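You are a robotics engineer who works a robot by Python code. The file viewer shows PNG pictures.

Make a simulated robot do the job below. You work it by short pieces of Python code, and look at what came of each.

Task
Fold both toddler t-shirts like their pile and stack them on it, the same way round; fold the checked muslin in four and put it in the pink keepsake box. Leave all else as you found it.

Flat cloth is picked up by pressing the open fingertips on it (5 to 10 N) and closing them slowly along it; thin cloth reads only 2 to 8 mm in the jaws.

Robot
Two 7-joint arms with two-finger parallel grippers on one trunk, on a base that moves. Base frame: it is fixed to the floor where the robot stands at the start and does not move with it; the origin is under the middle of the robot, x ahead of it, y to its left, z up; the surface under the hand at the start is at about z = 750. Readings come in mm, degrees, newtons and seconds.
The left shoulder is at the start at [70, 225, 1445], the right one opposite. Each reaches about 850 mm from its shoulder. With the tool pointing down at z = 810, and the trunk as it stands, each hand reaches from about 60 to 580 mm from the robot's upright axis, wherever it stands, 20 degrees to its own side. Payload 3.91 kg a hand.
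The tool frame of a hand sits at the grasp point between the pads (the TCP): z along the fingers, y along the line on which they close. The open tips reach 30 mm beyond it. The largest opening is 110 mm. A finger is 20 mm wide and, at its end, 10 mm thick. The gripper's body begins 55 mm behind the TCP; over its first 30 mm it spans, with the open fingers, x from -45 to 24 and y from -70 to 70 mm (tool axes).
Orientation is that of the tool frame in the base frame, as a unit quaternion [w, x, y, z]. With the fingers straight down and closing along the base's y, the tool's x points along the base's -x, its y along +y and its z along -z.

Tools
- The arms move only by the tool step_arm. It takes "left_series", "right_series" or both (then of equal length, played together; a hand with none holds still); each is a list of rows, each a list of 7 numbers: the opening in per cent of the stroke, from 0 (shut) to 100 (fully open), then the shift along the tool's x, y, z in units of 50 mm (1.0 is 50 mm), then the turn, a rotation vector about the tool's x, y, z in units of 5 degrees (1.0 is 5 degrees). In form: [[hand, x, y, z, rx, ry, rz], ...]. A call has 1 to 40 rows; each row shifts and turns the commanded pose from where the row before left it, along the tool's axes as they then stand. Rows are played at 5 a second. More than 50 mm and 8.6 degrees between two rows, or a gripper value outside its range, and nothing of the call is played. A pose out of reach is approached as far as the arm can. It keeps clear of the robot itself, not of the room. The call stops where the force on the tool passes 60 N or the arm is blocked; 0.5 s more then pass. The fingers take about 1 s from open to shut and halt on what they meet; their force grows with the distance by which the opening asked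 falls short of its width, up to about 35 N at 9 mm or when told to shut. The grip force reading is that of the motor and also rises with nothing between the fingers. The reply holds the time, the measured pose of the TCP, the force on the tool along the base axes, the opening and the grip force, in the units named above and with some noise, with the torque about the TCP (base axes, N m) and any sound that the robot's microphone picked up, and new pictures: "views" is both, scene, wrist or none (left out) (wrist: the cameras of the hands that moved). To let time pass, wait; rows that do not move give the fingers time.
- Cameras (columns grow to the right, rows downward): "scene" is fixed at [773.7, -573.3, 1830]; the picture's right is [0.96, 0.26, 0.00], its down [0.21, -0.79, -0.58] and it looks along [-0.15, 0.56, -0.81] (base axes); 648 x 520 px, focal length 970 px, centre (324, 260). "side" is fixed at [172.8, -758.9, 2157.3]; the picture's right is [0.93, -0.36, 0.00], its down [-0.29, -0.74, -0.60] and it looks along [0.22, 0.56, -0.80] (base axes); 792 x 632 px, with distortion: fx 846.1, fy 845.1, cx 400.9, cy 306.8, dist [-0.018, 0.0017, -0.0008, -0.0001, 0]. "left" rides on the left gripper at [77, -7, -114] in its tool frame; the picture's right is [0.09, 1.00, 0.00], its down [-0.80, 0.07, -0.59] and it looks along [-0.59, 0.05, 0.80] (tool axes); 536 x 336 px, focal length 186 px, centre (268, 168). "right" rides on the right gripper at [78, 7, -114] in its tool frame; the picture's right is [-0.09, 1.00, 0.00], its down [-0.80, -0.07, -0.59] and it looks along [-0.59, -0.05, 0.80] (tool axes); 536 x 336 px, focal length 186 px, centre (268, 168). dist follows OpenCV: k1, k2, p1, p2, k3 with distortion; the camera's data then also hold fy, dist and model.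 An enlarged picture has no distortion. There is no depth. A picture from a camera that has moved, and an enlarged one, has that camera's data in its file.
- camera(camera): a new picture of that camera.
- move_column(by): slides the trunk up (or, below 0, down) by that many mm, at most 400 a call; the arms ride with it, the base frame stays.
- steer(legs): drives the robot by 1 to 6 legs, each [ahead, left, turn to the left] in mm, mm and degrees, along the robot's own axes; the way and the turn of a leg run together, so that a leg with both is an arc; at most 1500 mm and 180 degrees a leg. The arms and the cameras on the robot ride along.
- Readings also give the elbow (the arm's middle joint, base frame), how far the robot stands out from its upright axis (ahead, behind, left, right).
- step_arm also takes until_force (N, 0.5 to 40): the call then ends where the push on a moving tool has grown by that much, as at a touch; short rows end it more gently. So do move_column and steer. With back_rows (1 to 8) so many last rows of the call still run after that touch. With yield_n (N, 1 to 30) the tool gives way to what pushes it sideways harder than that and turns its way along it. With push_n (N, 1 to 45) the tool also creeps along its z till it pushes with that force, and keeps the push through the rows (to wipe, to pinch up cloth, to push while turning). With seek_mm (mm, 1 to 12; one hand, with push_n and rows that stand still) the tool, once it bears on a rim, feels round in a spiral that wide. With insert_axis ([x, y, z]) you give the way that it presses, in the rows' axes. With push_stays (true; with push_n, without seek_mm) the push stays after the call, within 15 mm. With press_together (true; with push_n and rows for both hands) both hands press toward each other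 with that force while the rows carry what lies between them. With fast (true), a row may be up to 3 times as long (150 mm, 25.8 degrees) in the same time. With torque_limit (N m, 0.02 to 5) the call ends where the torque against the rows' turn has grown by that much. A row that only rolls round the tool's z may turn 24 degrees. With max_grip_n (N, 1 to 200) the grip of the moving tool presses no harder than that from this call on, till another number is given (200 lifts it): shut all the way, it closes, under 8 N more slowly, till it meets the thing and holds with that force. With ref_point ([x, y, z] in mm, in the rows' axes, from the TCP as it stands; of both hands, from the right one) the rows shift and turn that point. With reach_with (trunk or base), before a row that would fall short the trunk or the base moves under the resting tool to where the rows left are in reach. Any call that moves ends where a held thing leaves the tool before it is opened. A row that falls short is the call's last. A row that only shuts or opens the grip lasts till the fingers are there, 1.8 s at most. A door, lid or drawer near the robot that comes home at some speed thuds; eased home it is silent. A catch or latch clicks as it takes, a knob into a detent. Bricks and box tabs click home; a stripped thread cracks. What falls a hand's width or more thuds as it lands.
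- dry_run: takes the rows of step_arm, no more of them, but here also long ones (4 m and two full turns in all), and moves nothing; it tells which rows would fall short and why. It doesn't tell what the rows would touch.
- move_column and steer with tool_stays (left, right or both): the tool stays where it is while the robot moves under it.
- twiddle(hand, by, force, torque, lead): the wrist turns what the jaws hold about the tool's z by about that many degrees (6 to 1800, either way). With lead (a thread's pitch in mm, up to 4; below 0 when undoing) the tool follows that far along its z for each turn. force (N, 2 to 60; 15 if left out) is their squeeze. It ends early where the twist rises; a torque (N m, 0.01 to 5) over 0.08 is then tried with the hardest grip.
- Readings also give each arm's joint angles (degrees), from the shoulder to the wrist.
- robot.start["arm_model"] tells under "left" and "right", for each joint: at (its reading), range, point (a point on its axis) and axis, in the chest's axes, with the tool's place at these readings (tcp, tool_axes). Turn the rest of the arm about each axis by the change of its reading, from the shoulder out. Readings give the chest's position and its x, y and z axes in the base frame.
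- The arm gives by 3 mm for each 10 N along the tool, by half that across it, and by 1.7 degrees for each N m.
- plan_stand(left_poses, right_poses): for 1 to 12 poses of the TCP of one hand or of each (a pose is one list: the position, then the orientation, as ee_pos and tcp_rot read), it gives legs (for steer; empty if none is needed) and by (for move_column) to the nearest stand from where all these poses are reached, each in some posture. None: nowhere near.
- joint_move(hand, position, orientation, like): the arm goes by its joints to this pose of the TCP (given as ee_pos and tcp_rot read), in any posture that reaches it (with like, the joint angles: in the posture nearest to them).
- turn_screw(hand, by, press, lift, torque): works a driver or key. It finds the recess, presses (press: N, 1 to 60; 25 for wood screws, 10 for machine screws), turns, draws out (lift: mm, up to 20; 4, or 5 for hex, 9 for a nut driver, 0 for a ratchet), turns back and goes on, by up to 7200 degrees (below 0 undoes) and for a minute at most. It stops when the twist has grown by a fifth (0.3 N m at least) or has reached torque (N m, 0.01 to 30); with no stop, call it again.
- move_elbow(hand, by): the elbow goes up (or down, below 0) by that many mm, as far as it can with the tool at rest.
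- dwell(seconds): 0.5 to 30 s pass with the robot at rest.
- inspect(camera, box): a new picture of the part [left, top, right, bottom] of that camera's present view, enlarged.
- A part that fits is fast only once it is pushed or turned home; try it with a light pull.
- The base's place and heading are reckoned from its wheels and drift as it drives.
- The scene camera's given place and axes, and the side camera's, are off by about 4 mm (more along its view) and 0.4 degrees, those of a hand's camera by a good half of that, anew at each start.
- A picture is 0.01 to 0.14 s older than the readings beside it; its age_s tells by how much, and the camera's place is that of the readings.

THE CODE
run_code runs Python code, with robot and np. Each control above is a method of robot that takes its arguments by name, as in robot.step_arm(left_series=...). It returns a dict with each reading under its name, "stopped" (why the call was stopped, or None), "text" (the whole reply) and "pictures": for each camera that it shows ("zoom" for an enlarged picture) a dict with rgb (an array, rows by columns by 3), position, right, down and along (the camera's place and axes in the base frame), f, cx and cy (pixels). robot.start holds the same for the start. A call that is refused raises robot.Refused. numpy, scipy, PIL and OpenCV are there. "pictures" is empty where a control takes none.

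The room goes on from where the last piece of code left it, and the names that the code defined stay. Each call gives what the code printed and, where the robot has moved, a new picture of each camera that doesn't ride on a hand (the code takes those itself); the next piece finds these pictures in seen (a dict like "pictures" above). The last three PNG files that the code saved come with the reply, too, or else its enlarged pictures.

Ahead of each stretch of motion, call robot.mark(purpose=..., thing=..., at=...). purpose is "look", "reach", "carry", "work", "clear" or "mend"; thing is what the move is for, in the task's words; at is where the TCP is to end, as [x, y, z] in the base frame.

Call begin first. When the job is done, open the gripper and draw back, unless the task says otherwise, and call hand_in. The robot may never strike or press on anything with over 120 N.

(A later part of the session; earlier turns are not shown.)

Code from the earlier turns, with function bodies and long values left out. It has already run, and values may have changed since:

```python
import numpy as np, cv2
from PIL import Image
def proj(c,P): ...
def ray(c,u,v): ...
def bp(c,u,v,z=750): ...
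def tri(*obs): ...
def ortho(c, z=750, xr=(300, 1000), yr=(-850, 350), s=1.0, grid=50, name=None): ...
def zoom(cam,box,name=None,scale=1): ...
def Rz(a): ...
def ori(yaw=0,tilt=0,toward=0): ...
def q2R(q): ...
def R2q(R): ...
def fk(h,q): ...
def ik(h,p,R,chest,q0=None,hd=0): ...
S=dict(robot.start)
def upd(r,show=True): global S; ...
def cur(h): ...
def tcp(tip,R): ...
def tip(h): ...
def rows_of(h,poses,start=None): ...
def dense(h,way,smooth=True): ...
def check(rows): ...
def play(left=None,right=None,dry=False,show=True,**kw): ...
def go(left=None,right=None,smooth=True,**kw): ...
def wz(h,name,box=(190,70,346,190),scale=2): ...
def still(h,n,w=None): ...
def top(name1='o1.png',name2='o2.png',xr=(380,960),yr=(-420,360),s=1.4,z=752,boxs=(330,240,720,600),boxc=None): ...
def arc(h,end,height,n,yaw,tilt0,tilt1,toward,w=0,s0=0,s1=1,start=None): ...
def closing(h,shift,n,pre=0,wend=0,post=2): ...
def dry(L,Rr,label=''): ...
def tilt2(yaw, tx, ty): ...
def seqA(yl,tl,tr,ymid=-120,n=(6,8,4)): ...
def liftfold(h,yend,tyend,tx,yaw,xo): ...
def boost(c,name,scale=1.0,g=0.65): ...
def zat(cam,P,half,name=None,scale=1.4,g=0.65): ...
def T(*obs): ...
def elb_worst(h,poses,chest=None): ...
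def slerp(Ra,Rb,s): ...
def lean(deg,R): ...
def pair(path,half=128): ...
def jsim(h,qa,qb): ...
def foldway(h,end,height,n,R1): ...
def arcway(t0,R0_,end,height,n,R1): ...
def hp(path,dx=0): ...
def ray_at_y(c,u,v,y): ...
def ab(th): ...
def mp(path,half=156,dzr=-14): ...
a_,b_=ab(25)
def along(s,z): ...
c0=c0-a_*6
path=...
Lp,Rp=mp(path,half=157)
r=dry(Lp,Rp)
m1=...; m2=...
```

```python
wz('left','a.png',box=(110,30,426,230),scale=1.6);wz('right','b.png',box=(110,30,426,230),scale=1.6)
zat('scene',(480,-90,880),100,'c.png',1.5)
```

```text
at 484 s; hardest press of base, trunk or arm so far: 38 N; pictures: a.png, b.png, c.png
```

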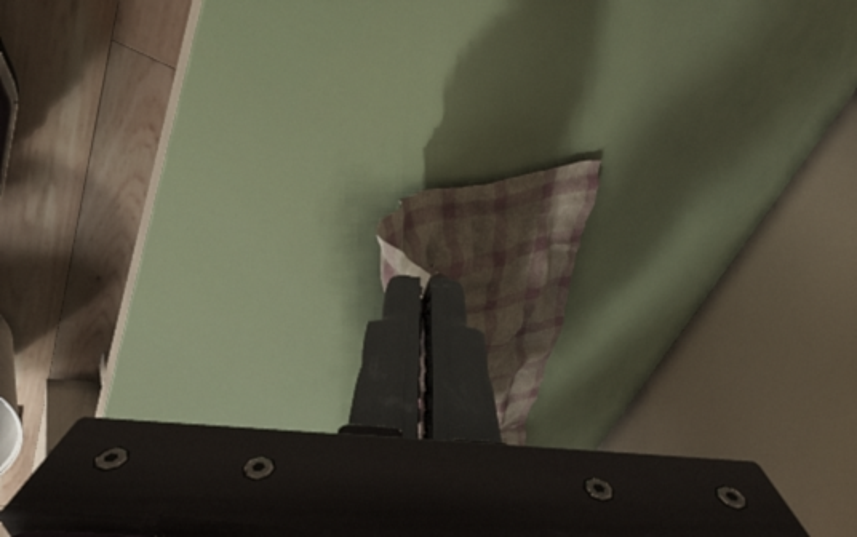

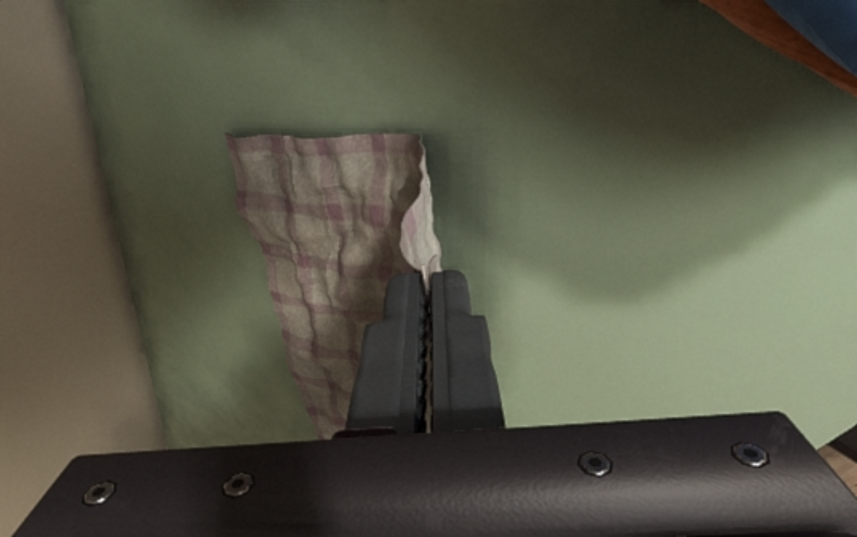

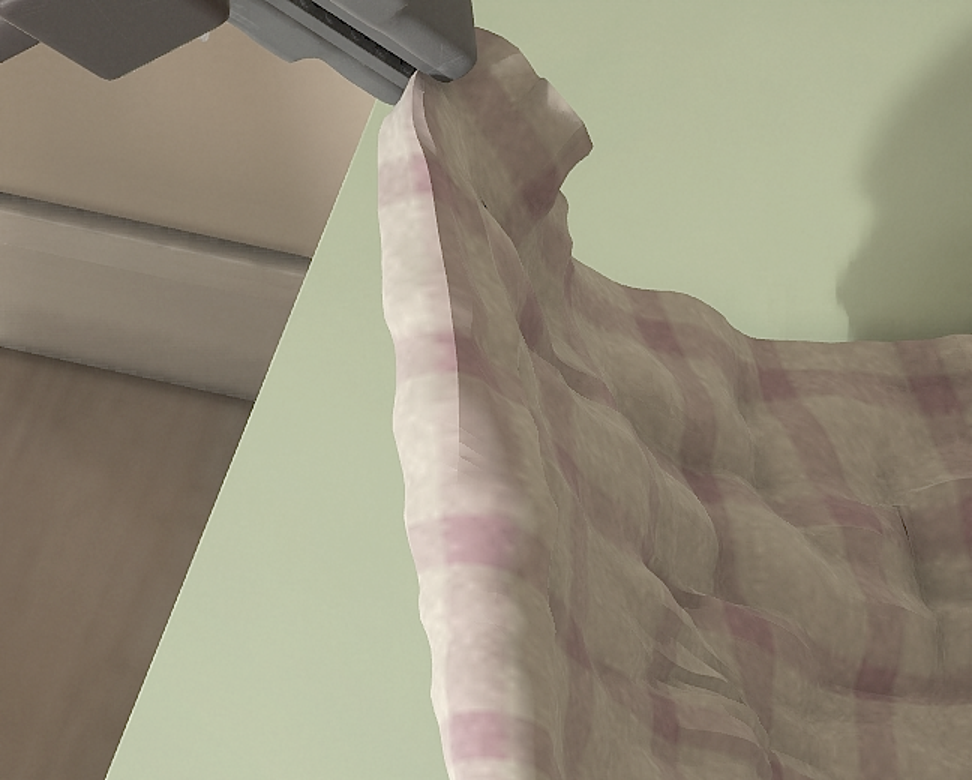

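```python
r=robot.move_elbow(hand='left',by=-110);upd(r,True)
if S['left_elbow'][1]<185:
    robot.mark(purpose="work",thing="checked muslin",at=[692,-85,790])
    r=robot.move_column(by=-52);upd(r,False)
    r=robot.steer(legs=[[96,66,0]]);upd(r,True)
    if S['stopped'] is None:
        r=robot.move_column(by=-140,tool_stays='both');upd(r,True)
    print(tip('left'),tip('right'))
    m1=zat('scene',(630,-70,780),260,'a.png',1.7,g=0.6)
    m2=zat('side',(650,-90,780),260)
    B=ortho(m2,752,(460,860),(-340,180),2.0,grid=20)
    Image.fromarray((255*(B/255.)**0.6).astype(np.uint8)).save('c.png')
```

```text
t 485.8 stopped: None
  left [438.8 -26.1 914.3] z [ 0.46  0.21 -0.86] x [-0.42  0.91 -0.  ] F [4.1, -3.4, 0.6] w 1.7 g 35.4 elb [80.0, 124.0, 1165.0] q [-18, 23, -42, 106, 50, -57, -65]
  right [ 570.4 -309.6  899.2] z [ 0.45  0.22 -0.86] x [ 0.42 -0.91 -0.01] F [-2.2, 0.9, 3.1] w 2.0 g 34.9 elb [365.0, -595.0, 1300.0] q [59, 36, -110, 88, -16, -31, 7]
  base [81.4, -206.2, -0.0] chest [87.4, -206.9, 1436.5]
t 489.1 stopped: None
  left [536.2  41.7 862.3] z [ 0.46  0.21 -0.86] x [-0.42  0.91 -0.  ] F [4.1, -2.7, 0.7] w 1.7 g 35.2 elb [177.0, 190.0, 1113.0] q [-18, 23, -41, 107, 50, -57, -66]
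  right [ 668.  -242.2  847.2] z [ 0.45  0.22 -0.86] x [ 0.42 -0.91 -0.  ] F [-1.6, 1.5, 1.6] w 2.0 g 35.0 elb [465.0, -527.0, 1250.0] q [60, 36, -111, 88, -16, -31, 8]
  base [181.4, -139.8, 0.0] chest [185.5, -139.0, 1384.2]
t 491.5 stopped: None
  left [535.9  40.6 863.8] z [ 0.46  0.21 -0.86] x [-0.42  0.91 -0.  ] F [4.1, -0.9, 0.0] w 1.7 g 34.8 elb [215.0, 210.0, 1037.0] q [-10, 28, -51, 118, 77, -68, -86]
  right [ 667.4 -242.5  847.6] z [ 0.45  0.22 -0.86] x [ 0.42 -0.91 -0.01] F [-1.7, 0.9, 2.5] w 2.0 g 35.3 elb [461.0, -554.0, 1209.0] q [66, 43, -106, 101, -28, -34, 14]
  base [181.3, -139.9, 0.0] chest [184.4, -139.7, 1308.0]
[549.79  46.82 837.95] [ 680.96 -235.89  821.67]
at 492 s; hardest press of base, trunk or arm so far: 38 N; pictures: scene, side, a.png, c.png
```

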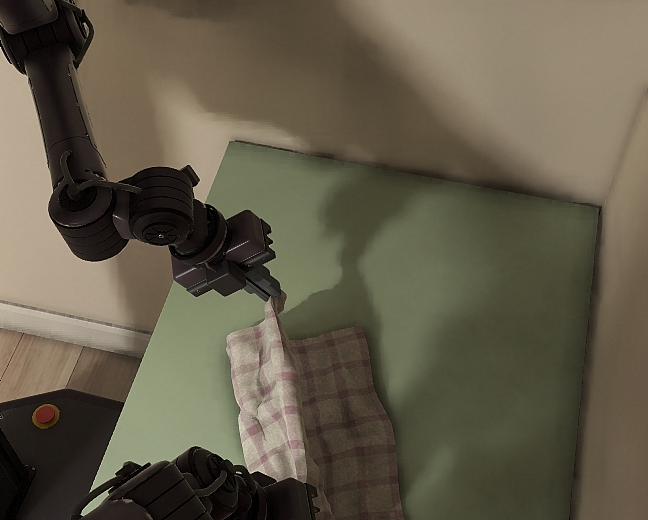

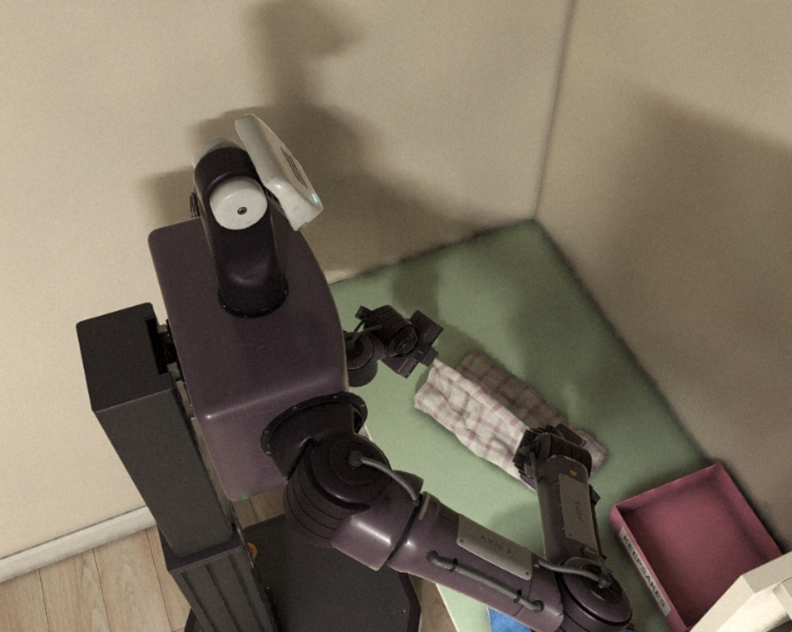

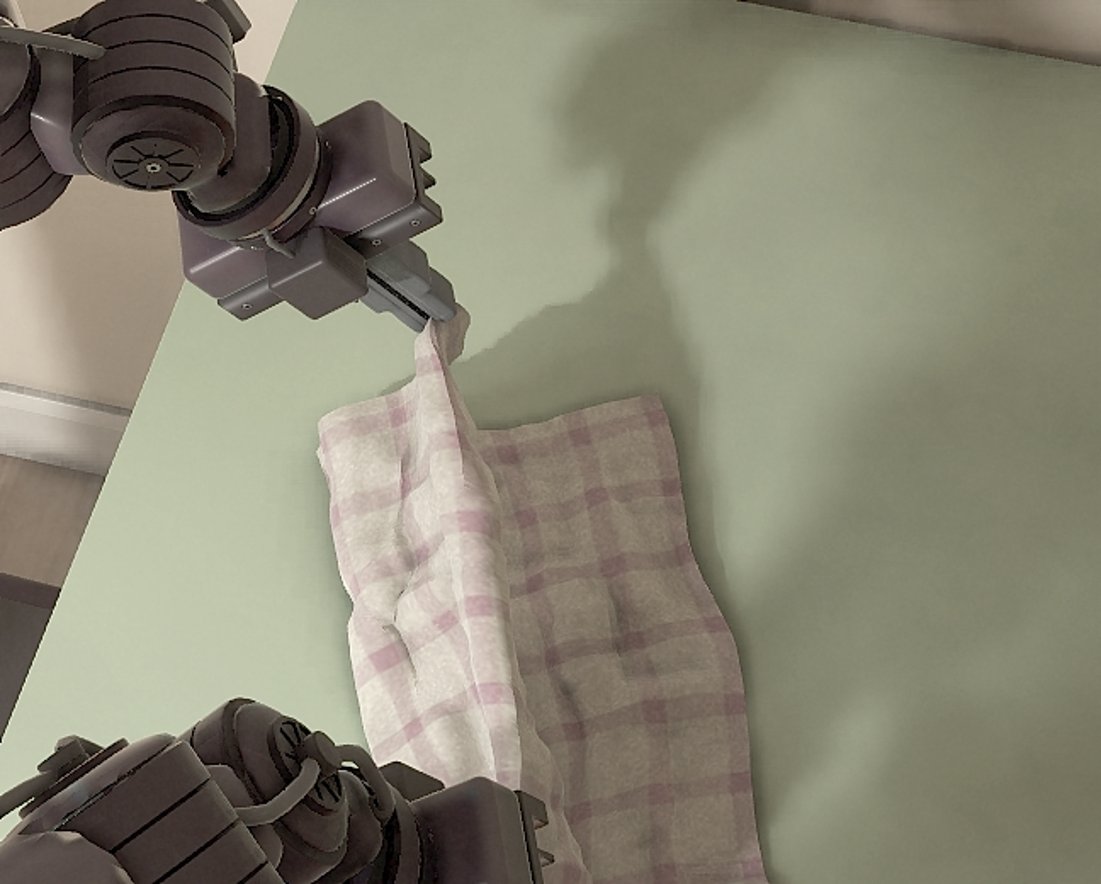

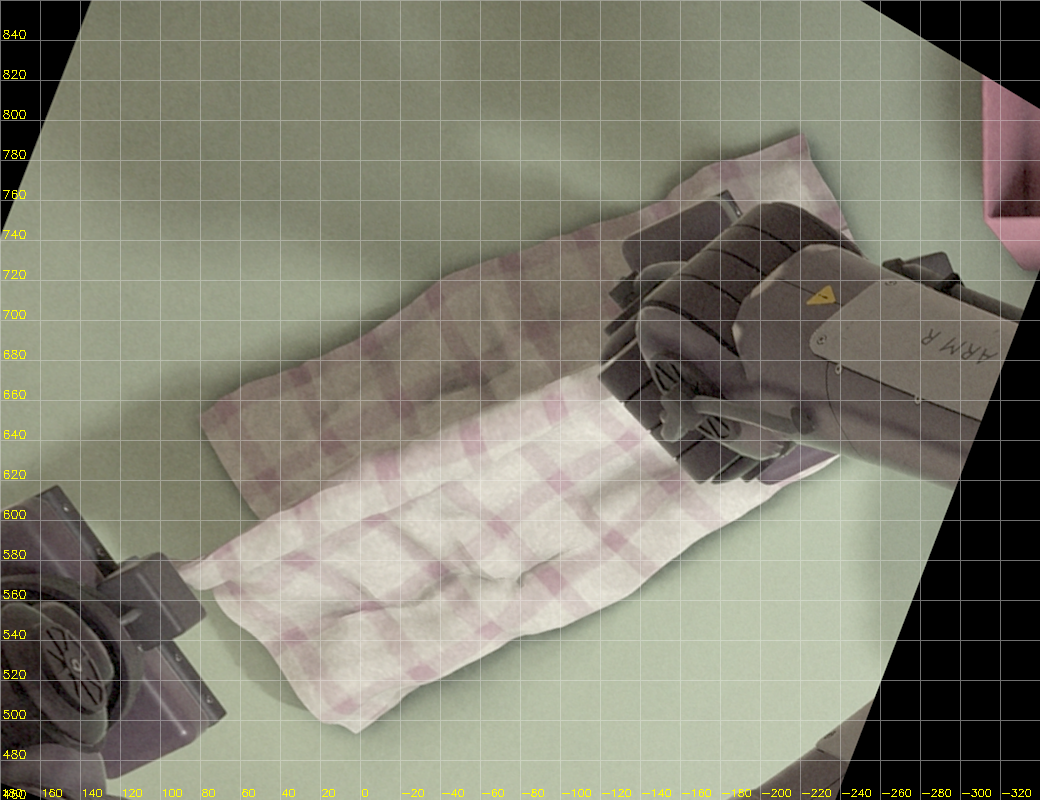

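```python
import inspect as _i
print(tip('left'), tip('right'))
top(xr=(400,950), yr=(-420,250), s=1.4)
```

```text
[549.79  46.82 837.95] [ 680.96 -235.89  821.67]
at 492 s; hardest press of base, trunk or arm so far: 38 N; pictures: o1.png, o2.png
```

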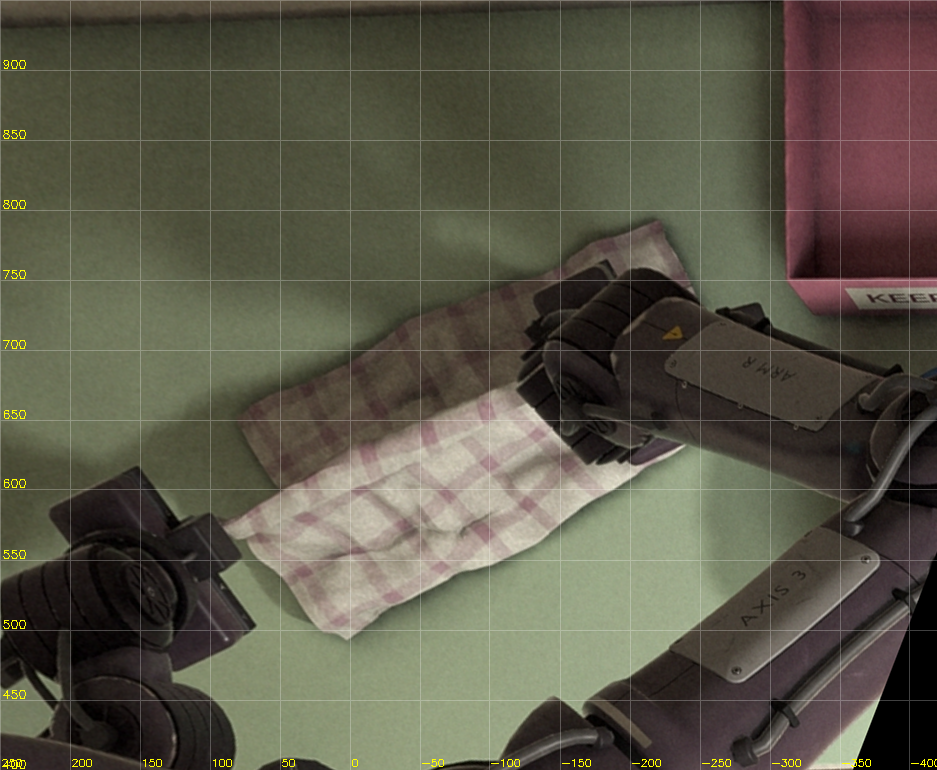

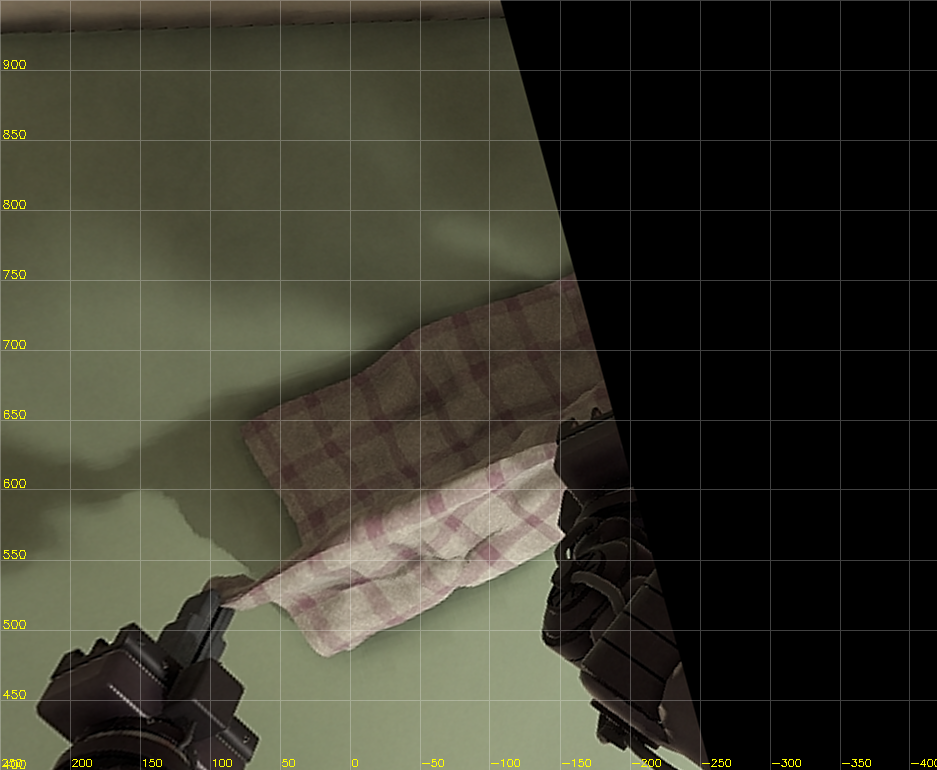

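```python
a_,b_=ab(25)
print(a_,b_)
for tl in (0,10,20):
    Lw=[((592,55,812),ori(-65,(30+tl)/2,25),0,4),((622,56,778),ori(-65,tl,25),0,4),((630,57,761),ori(-65,tl,25),0,3)]
    Rw=[((716,-230,802),ori(115,(30+tl)/2,25),0,4),((745,-228,775),ori(115,tl,25),0,4),((752,-227,761),ori(115,tl,25),0,3)]
    dry(Lw,Rw,f'tilt{tl}')
    print(elb_worst('left',dense('left',Lw)),elb_worst('right',dense('right',Rw)))
cl=robot.camera(camera='left')['pictures']['left'];cr=robot.camera(camera='right')['pictures']['right']
boost(cl,'wl.png',1.8,0.65);boost(cr,'wr.png',1.8,0.65)
```

```text
[-0.42  0.91  0.  ] [0.91 0.42 0.  ]
tilt0 -> every row is in reach
[-33, -32, -30, -27, -23, -17, -10, -3, 1, 4, 7] [46, 57, 71, 87, 103, 122, 143, 167, 174, 180, 186]
tilt10 -> every row is in reach
[-32, -31, -29, -26, -22, -18, -13, -8, -4, -1, 2] [44, 53, 64, 76, 88, 101, 115, 130, 135, 139, 144]
tilt20 -> every row is in reach
[-31, -29, -27, -24, -20, -16, -12, -8, -4, -2, 1] [42, 50, 58, 66, 75, 84, 93, 102, 107, 111, 115]
at 492 s; hardest press of base, trunk or arm so far: 38 N; pictures: scene, side, wl.png, wr.png
```

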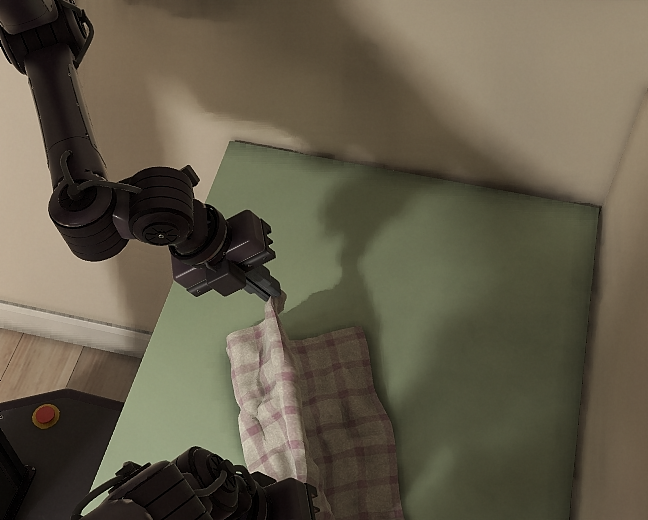

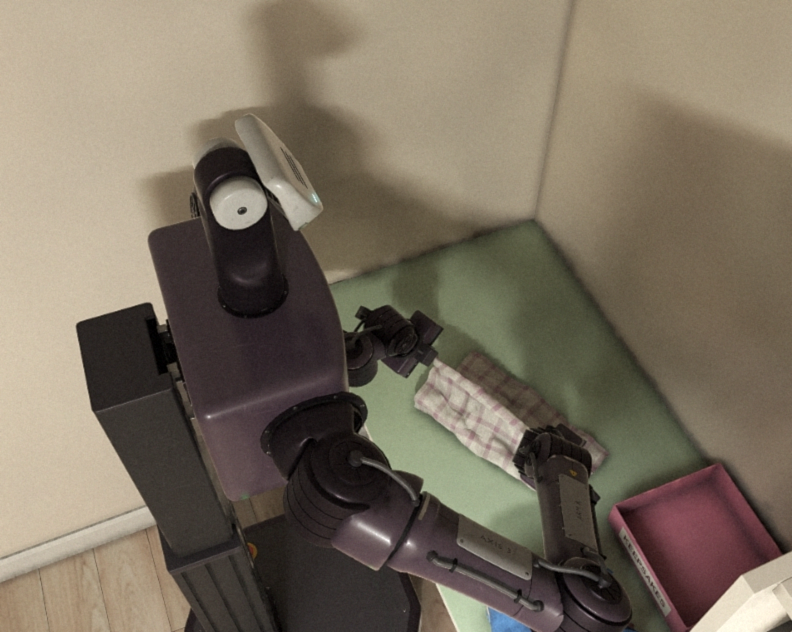

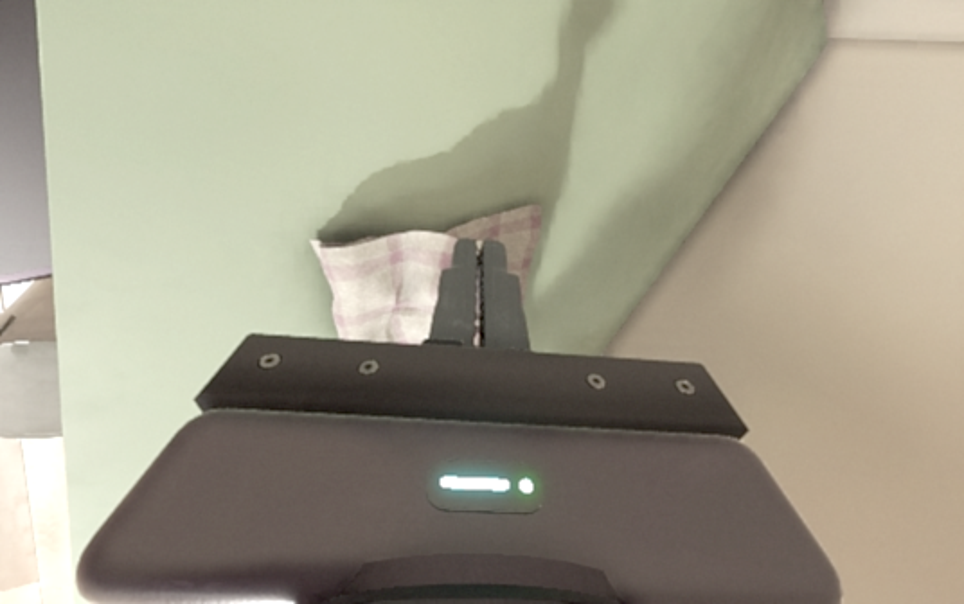

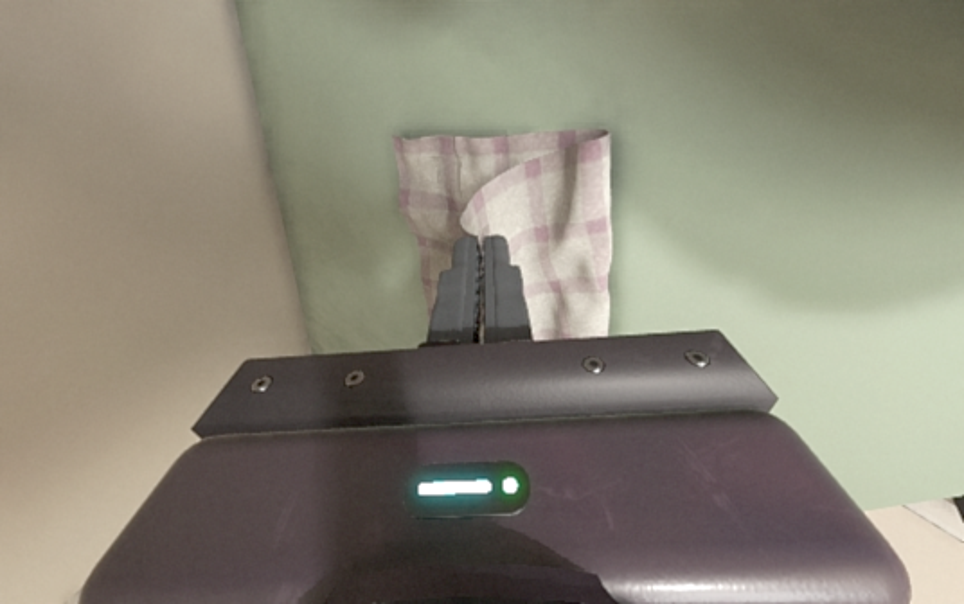

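```python
tl=8
Lw=[((592,55,812),ori(-65,22,25),0,4),((622,56,780),ori(-65,12,25),0,4),((629,57,763),ori(-65,tl,25),0,3)]
Rw=[((716,-229,802),ori(115,22,25),0,4),((745,-227,777),ori(115,12,25),0,4),((751,-227,763),ori(115,tl,25),0,3)]
r=dry(Lw,Rw)
if 'every row' in r['text']:
    robot.mark(purpose='work',thing='checked muslin (first fold)',at=[625,55,793])
    r=go(Lw,Rw,until_force=18)
print(tip('left'),tip('right'))
top(xr=(400,950),yr=(-420,250),s=1.4)
cr=robot.camera(camera='right')['pictures']['right'];boost(cr,'wr.png',1.8,0.65)
```

```text
-> every row is in reach
t 497.4 stopped: None
  left [625.4  57.6 790.4] z [ 0.13  0.06 -0.99] x [-0.42  0.91  0.  ] F [1.4, -1.1, 0.0] w 1.7 g 35.0 elb [251.0, 84.0, 1008.0] q [-4, 0, -13, 93, 35, -81, -87]
  right [ 747.3 -227.9  793.1] z [ 0.13  0.05 -0.99] x [ 0.42 -0.91  0.01] F [-0.7, 0.0, 1.6] w 2.0 g 35.1 elb [521.0, -414.0, 1187.0] q [67, 13, -101, 53, -55, -11, 14]
  base [181.3, -139.9, 0.0] chest [185.8, -139.2, 1308.0]
   ["left joints allow a turn about the tool's z of: [230.0, -60.0]", "right joints allow a turn about the tool's z of: [280.0, -220.0]", 'hardest press of base, trunk or arm so far: 38 N', 'stops so far: 2']
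[629.16  59.39 760.69] [ 751.24 -226.3   763.4 ]
at 497 s; hardest press of base, trunk or arm so far: 38 N; pictures: scene, side, o1.png, o2.png, wr.png
```

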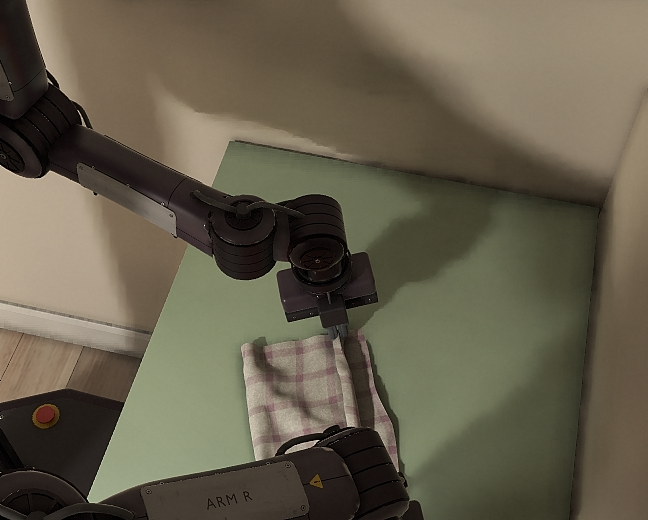

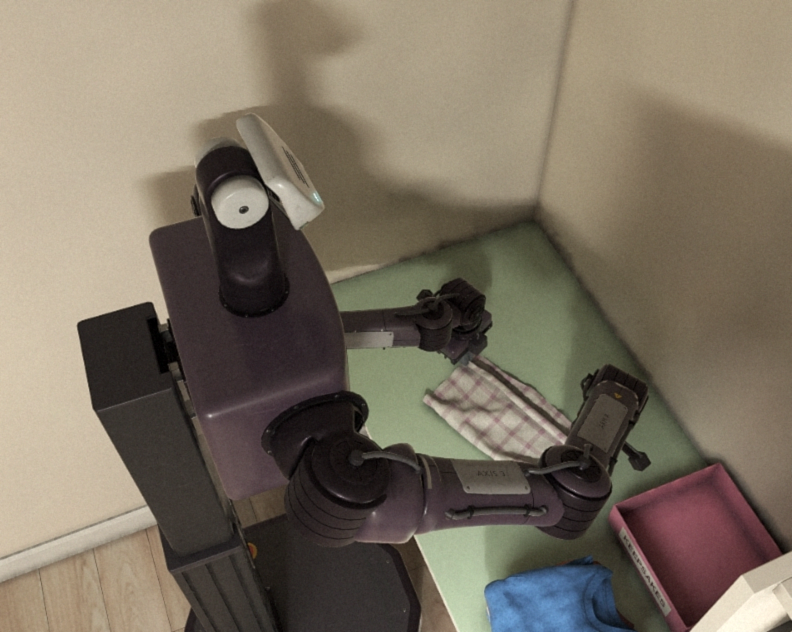

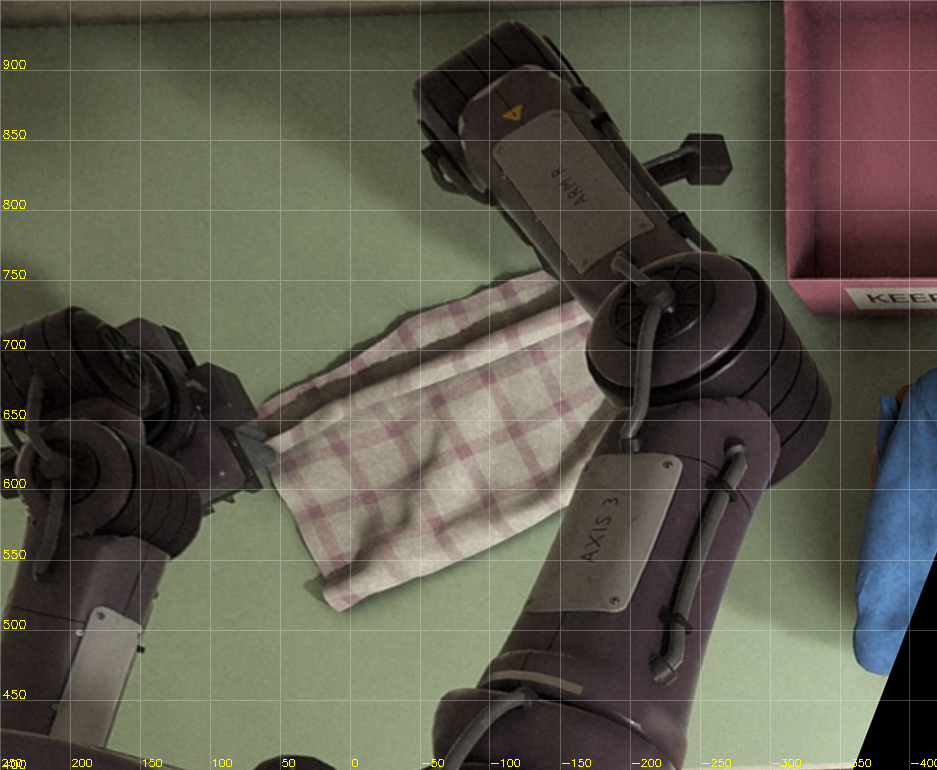

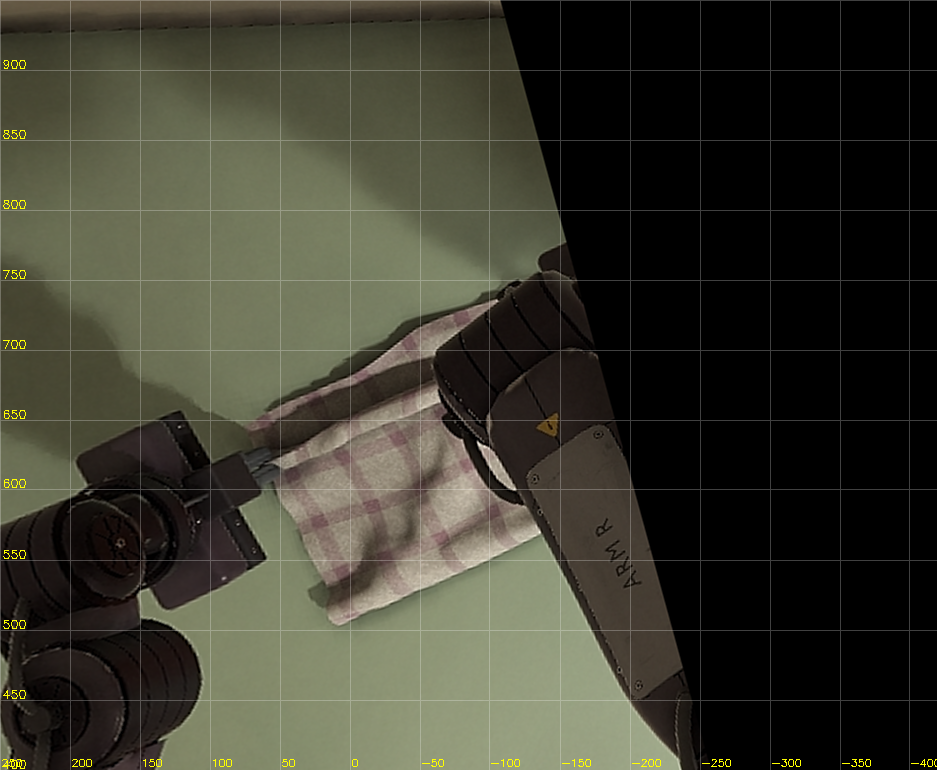

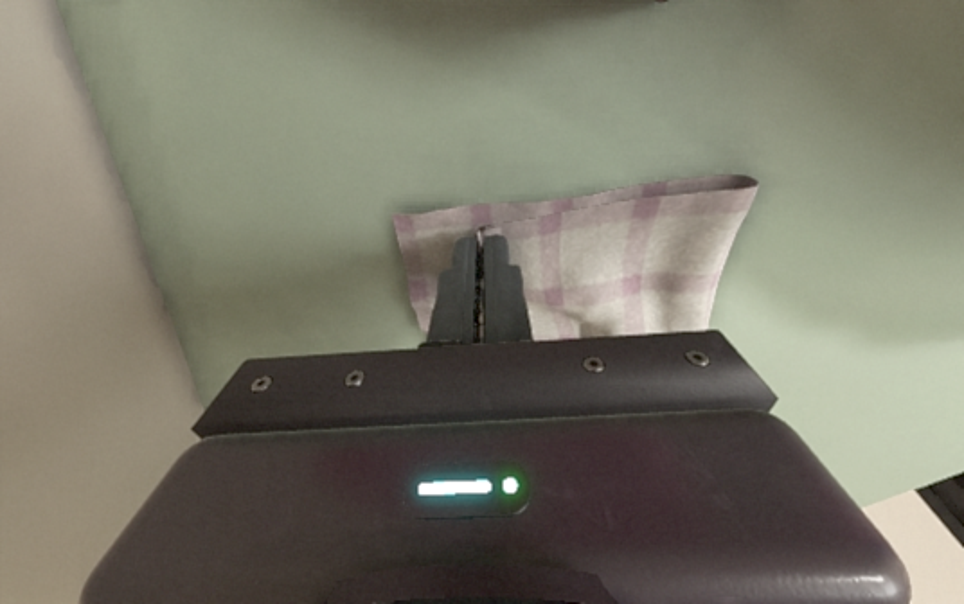

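```python
z1=zat('scene',(610,10,760),130,'a.png',1.6,0.7)
z2=zat('side',(640,-50,760),170,'b.png',1.3,0.7)
z3=wz('right','c.png',(170,70,450,220),1.9)
```

```text
at 497 s; hardest press of base, trunk or arm so far: 38 N; pictures: a.png, b.png, c.png
```

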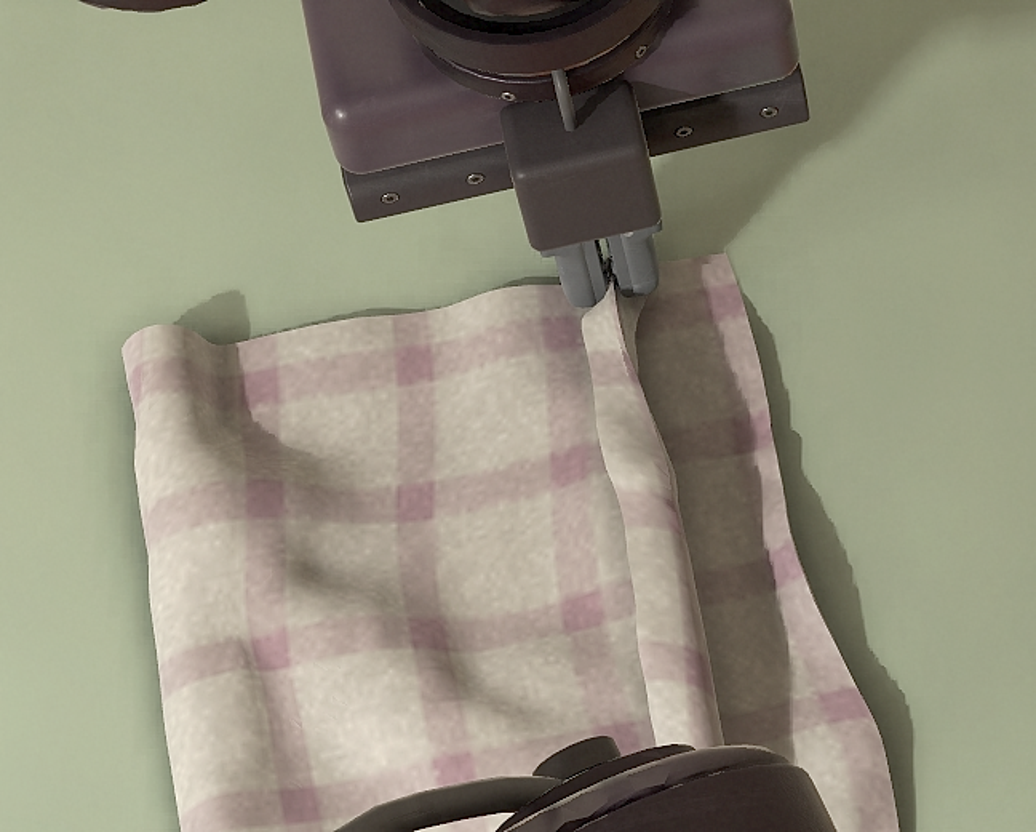

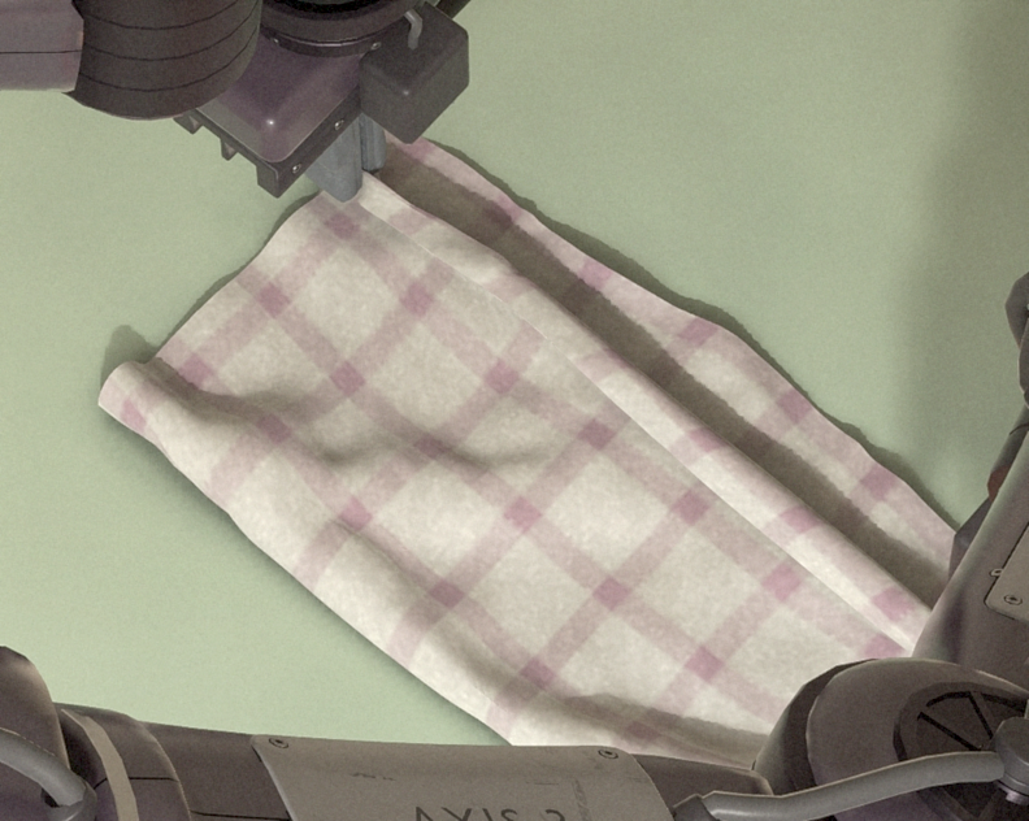

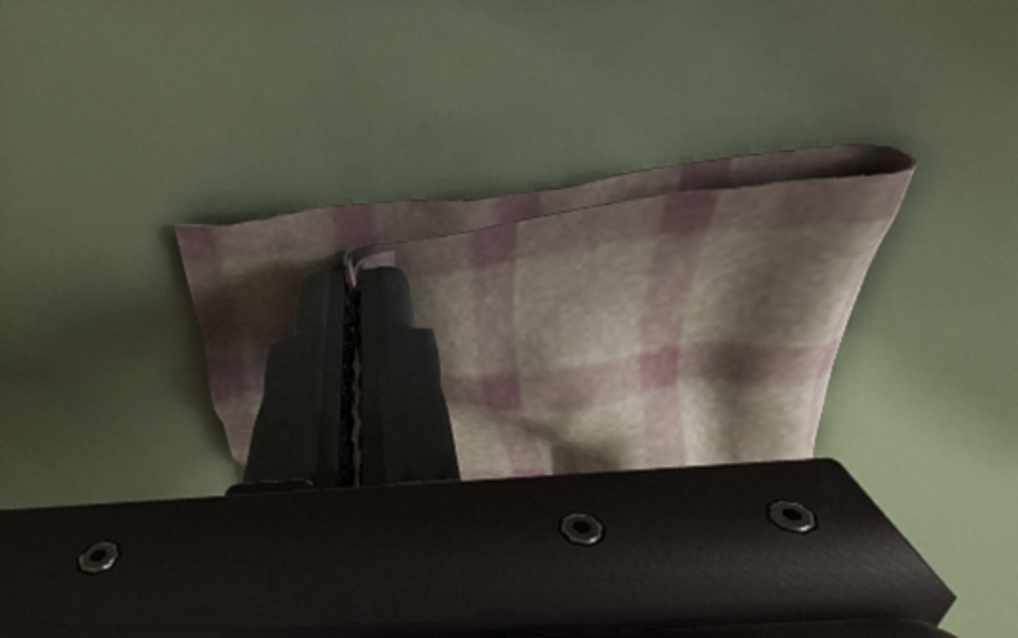

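```python
tl0=np.array([629,57,763.]);tr0=np.array([751,-227,763.]);up=np.array([0,0,1.])
Lw=[(tl0+13*b_,None,26,5),(tl0+15*b_+3*up,None,30,2),(tl0+36*b_+20*up,None,34,4),(tl0+42*b_+80*up-10*a_,ori(-75,4,25),40,3)]
Rw=[(tr0+13*b_,ori(115,10,25),26,5),(tr0+15*b_+3*up,None,30,2),(tr0+38*b_+20*up,ori(115,14,25),34,4),(tr0+25*b_+85*up,ori(105,8,25),40,3)]
r=dry(Lw,Rw)
print(elb_worst('left',dense('left',Lw)),elb_worst('right',dense('right',Rw)))
if 'every row' in r['text']:
    robot.mark(purpose='clear',thing='checked muslin (first fold)',at=[670,66,873])
    r=go(Lw,Rw)
    z2=zat('side',(640,-80,760),220,'b.png',1.3,0.7)
    cl=robot.camera(camera='left')['pictures']['left'];boost(cl,'wl.png',1.8,0.65)
    cr=robot.camera(camera='right')['pictures']['right'];boost(cr,'wr.png',1.8,0.65)
```

```text
-> every row is in reach
[1, 1, 2, 2, 3, 2, 2, 1, 1, 0, -1, -4, -7, -9] [150, 151, 152, 153, 154, 155, 156, 155, 155, 155, 151, 147, 140, 134]
t 501.6 stopped: None
  left [669.1  65.1 872.5] z [ 0.06  0.03 -1.  ] x [-0.26  0.96  0.01] F [0.9, 1.3, -0.3] w 39.7 g 0.1 elb [307.0, 107.0, 1014.0] q [7, 5, -13, 95, 29, -99, -90]
  right [ 770.5 -218.6  877.3] z [ 0.12  0.06 -0.99] x [ 0.26 -0.96 -0.03] F [0.1, -0.7, 0.1] w 41.2 g 0.2 elb [533.0, -422.0, 1224.9] q [74, 15, -96, 57, -66, -10, 26]
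  base [181.3, -139.9, 0.0] chest [186.4, -139.1, 1308.2]
   ["left joints allow a turn about the tool's z of: [150.0, -60.0]", "right joints allow a turn about the tool's z of: [280.0, -230.0]", 'hardest press of base, trunk or arm so far: 38 N', 'stops so far: 2']
at 502 s; hardest press of base, trunk or arm so far: 38 N; pictures: scene, side, b.png, wl.png, wr.png
```

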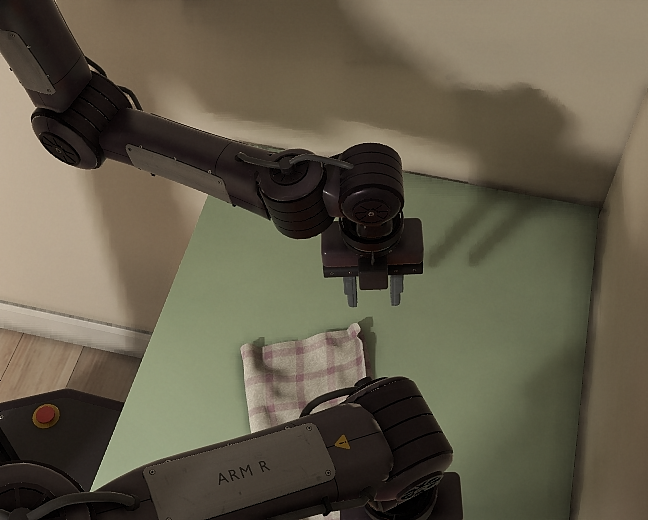

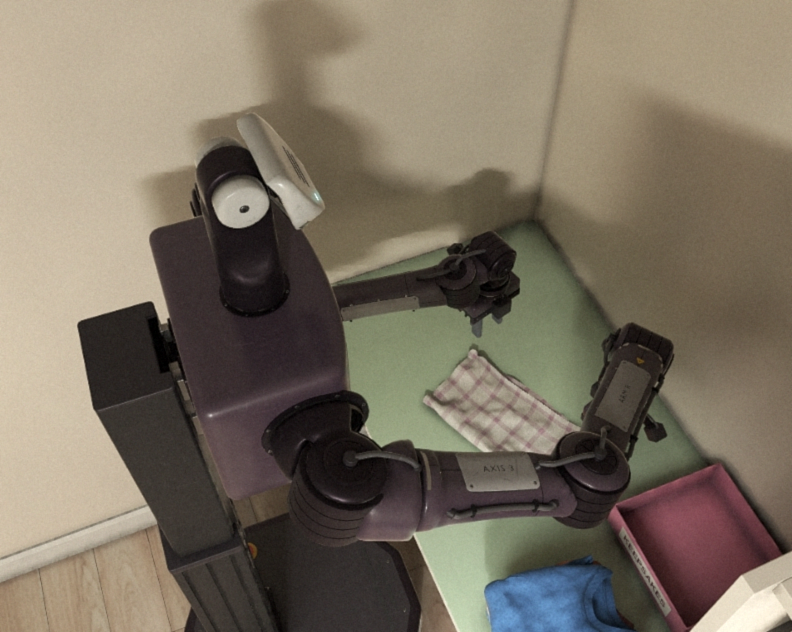

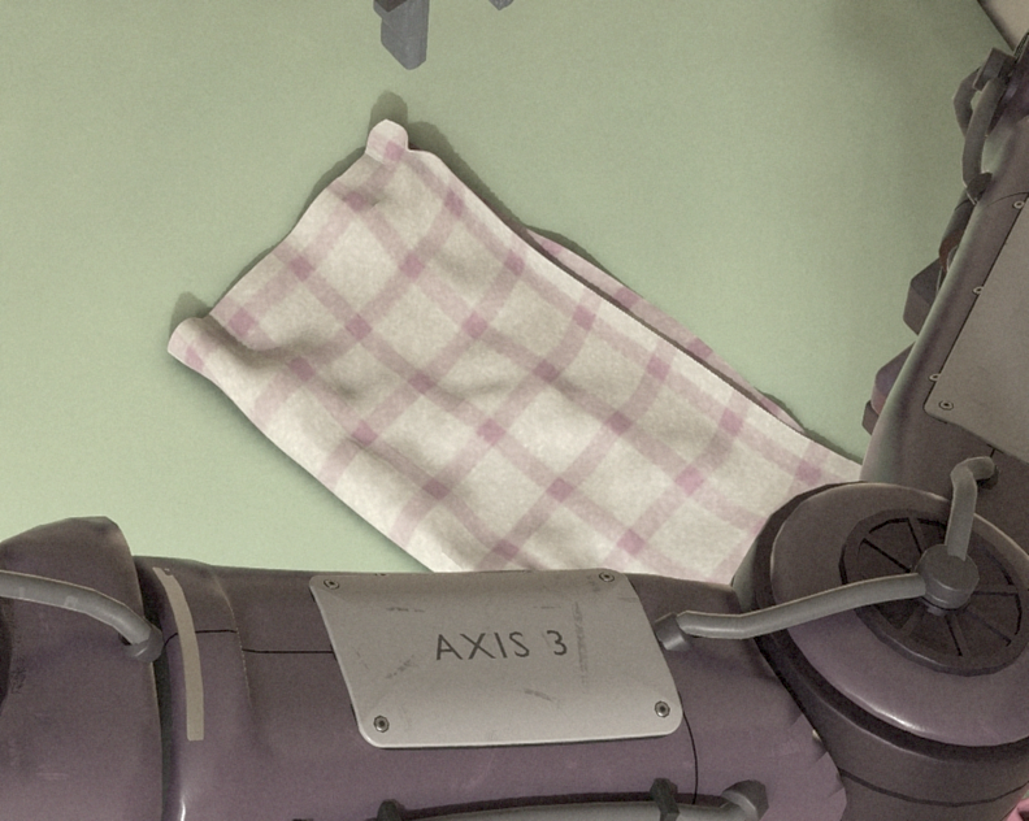

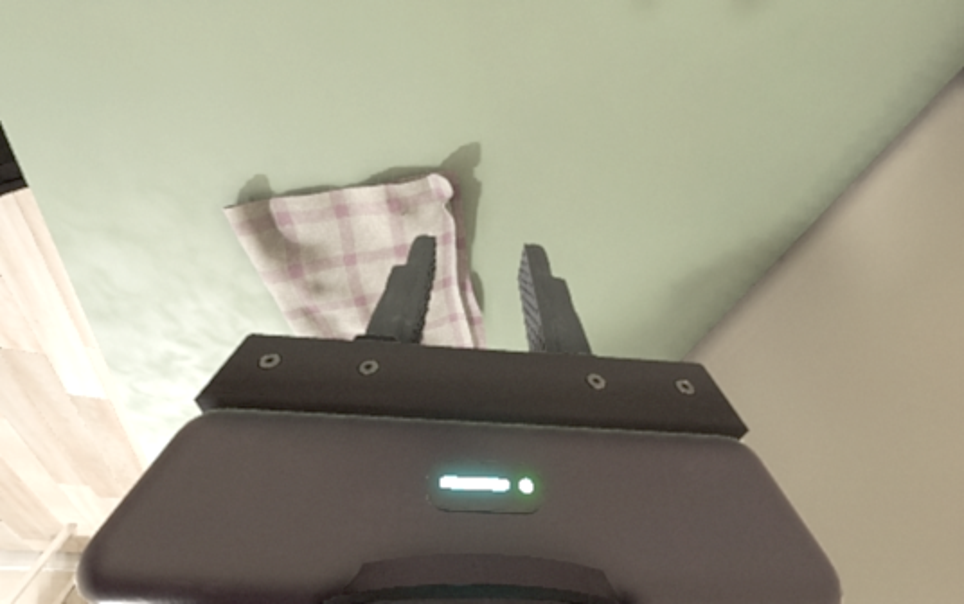

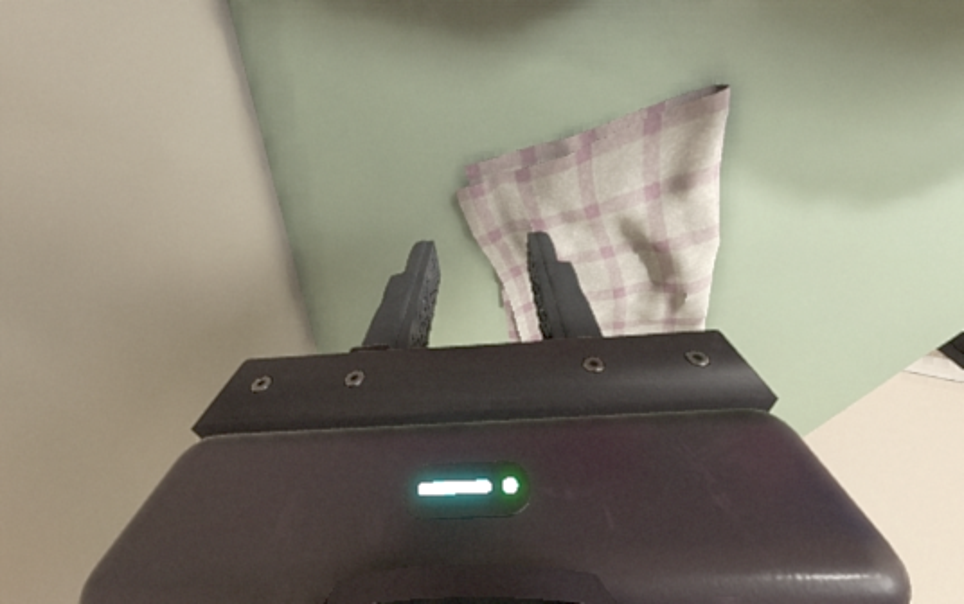

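```python
z1=zat('scene',(600,40,760),110,'a.png',1.5,0.7)
z3=wz('left','c.png',(110,60,300,190),1.9)
z2=zat('side',(650,-80,760),230)
ortho(z2,754,(470,830),(-330,130),2.2,name='o1.png')
```

```text
at 502 s; hardest press of base, trunk or arm so far: 38 N; pictures: a.png, c.png, o1.png
```

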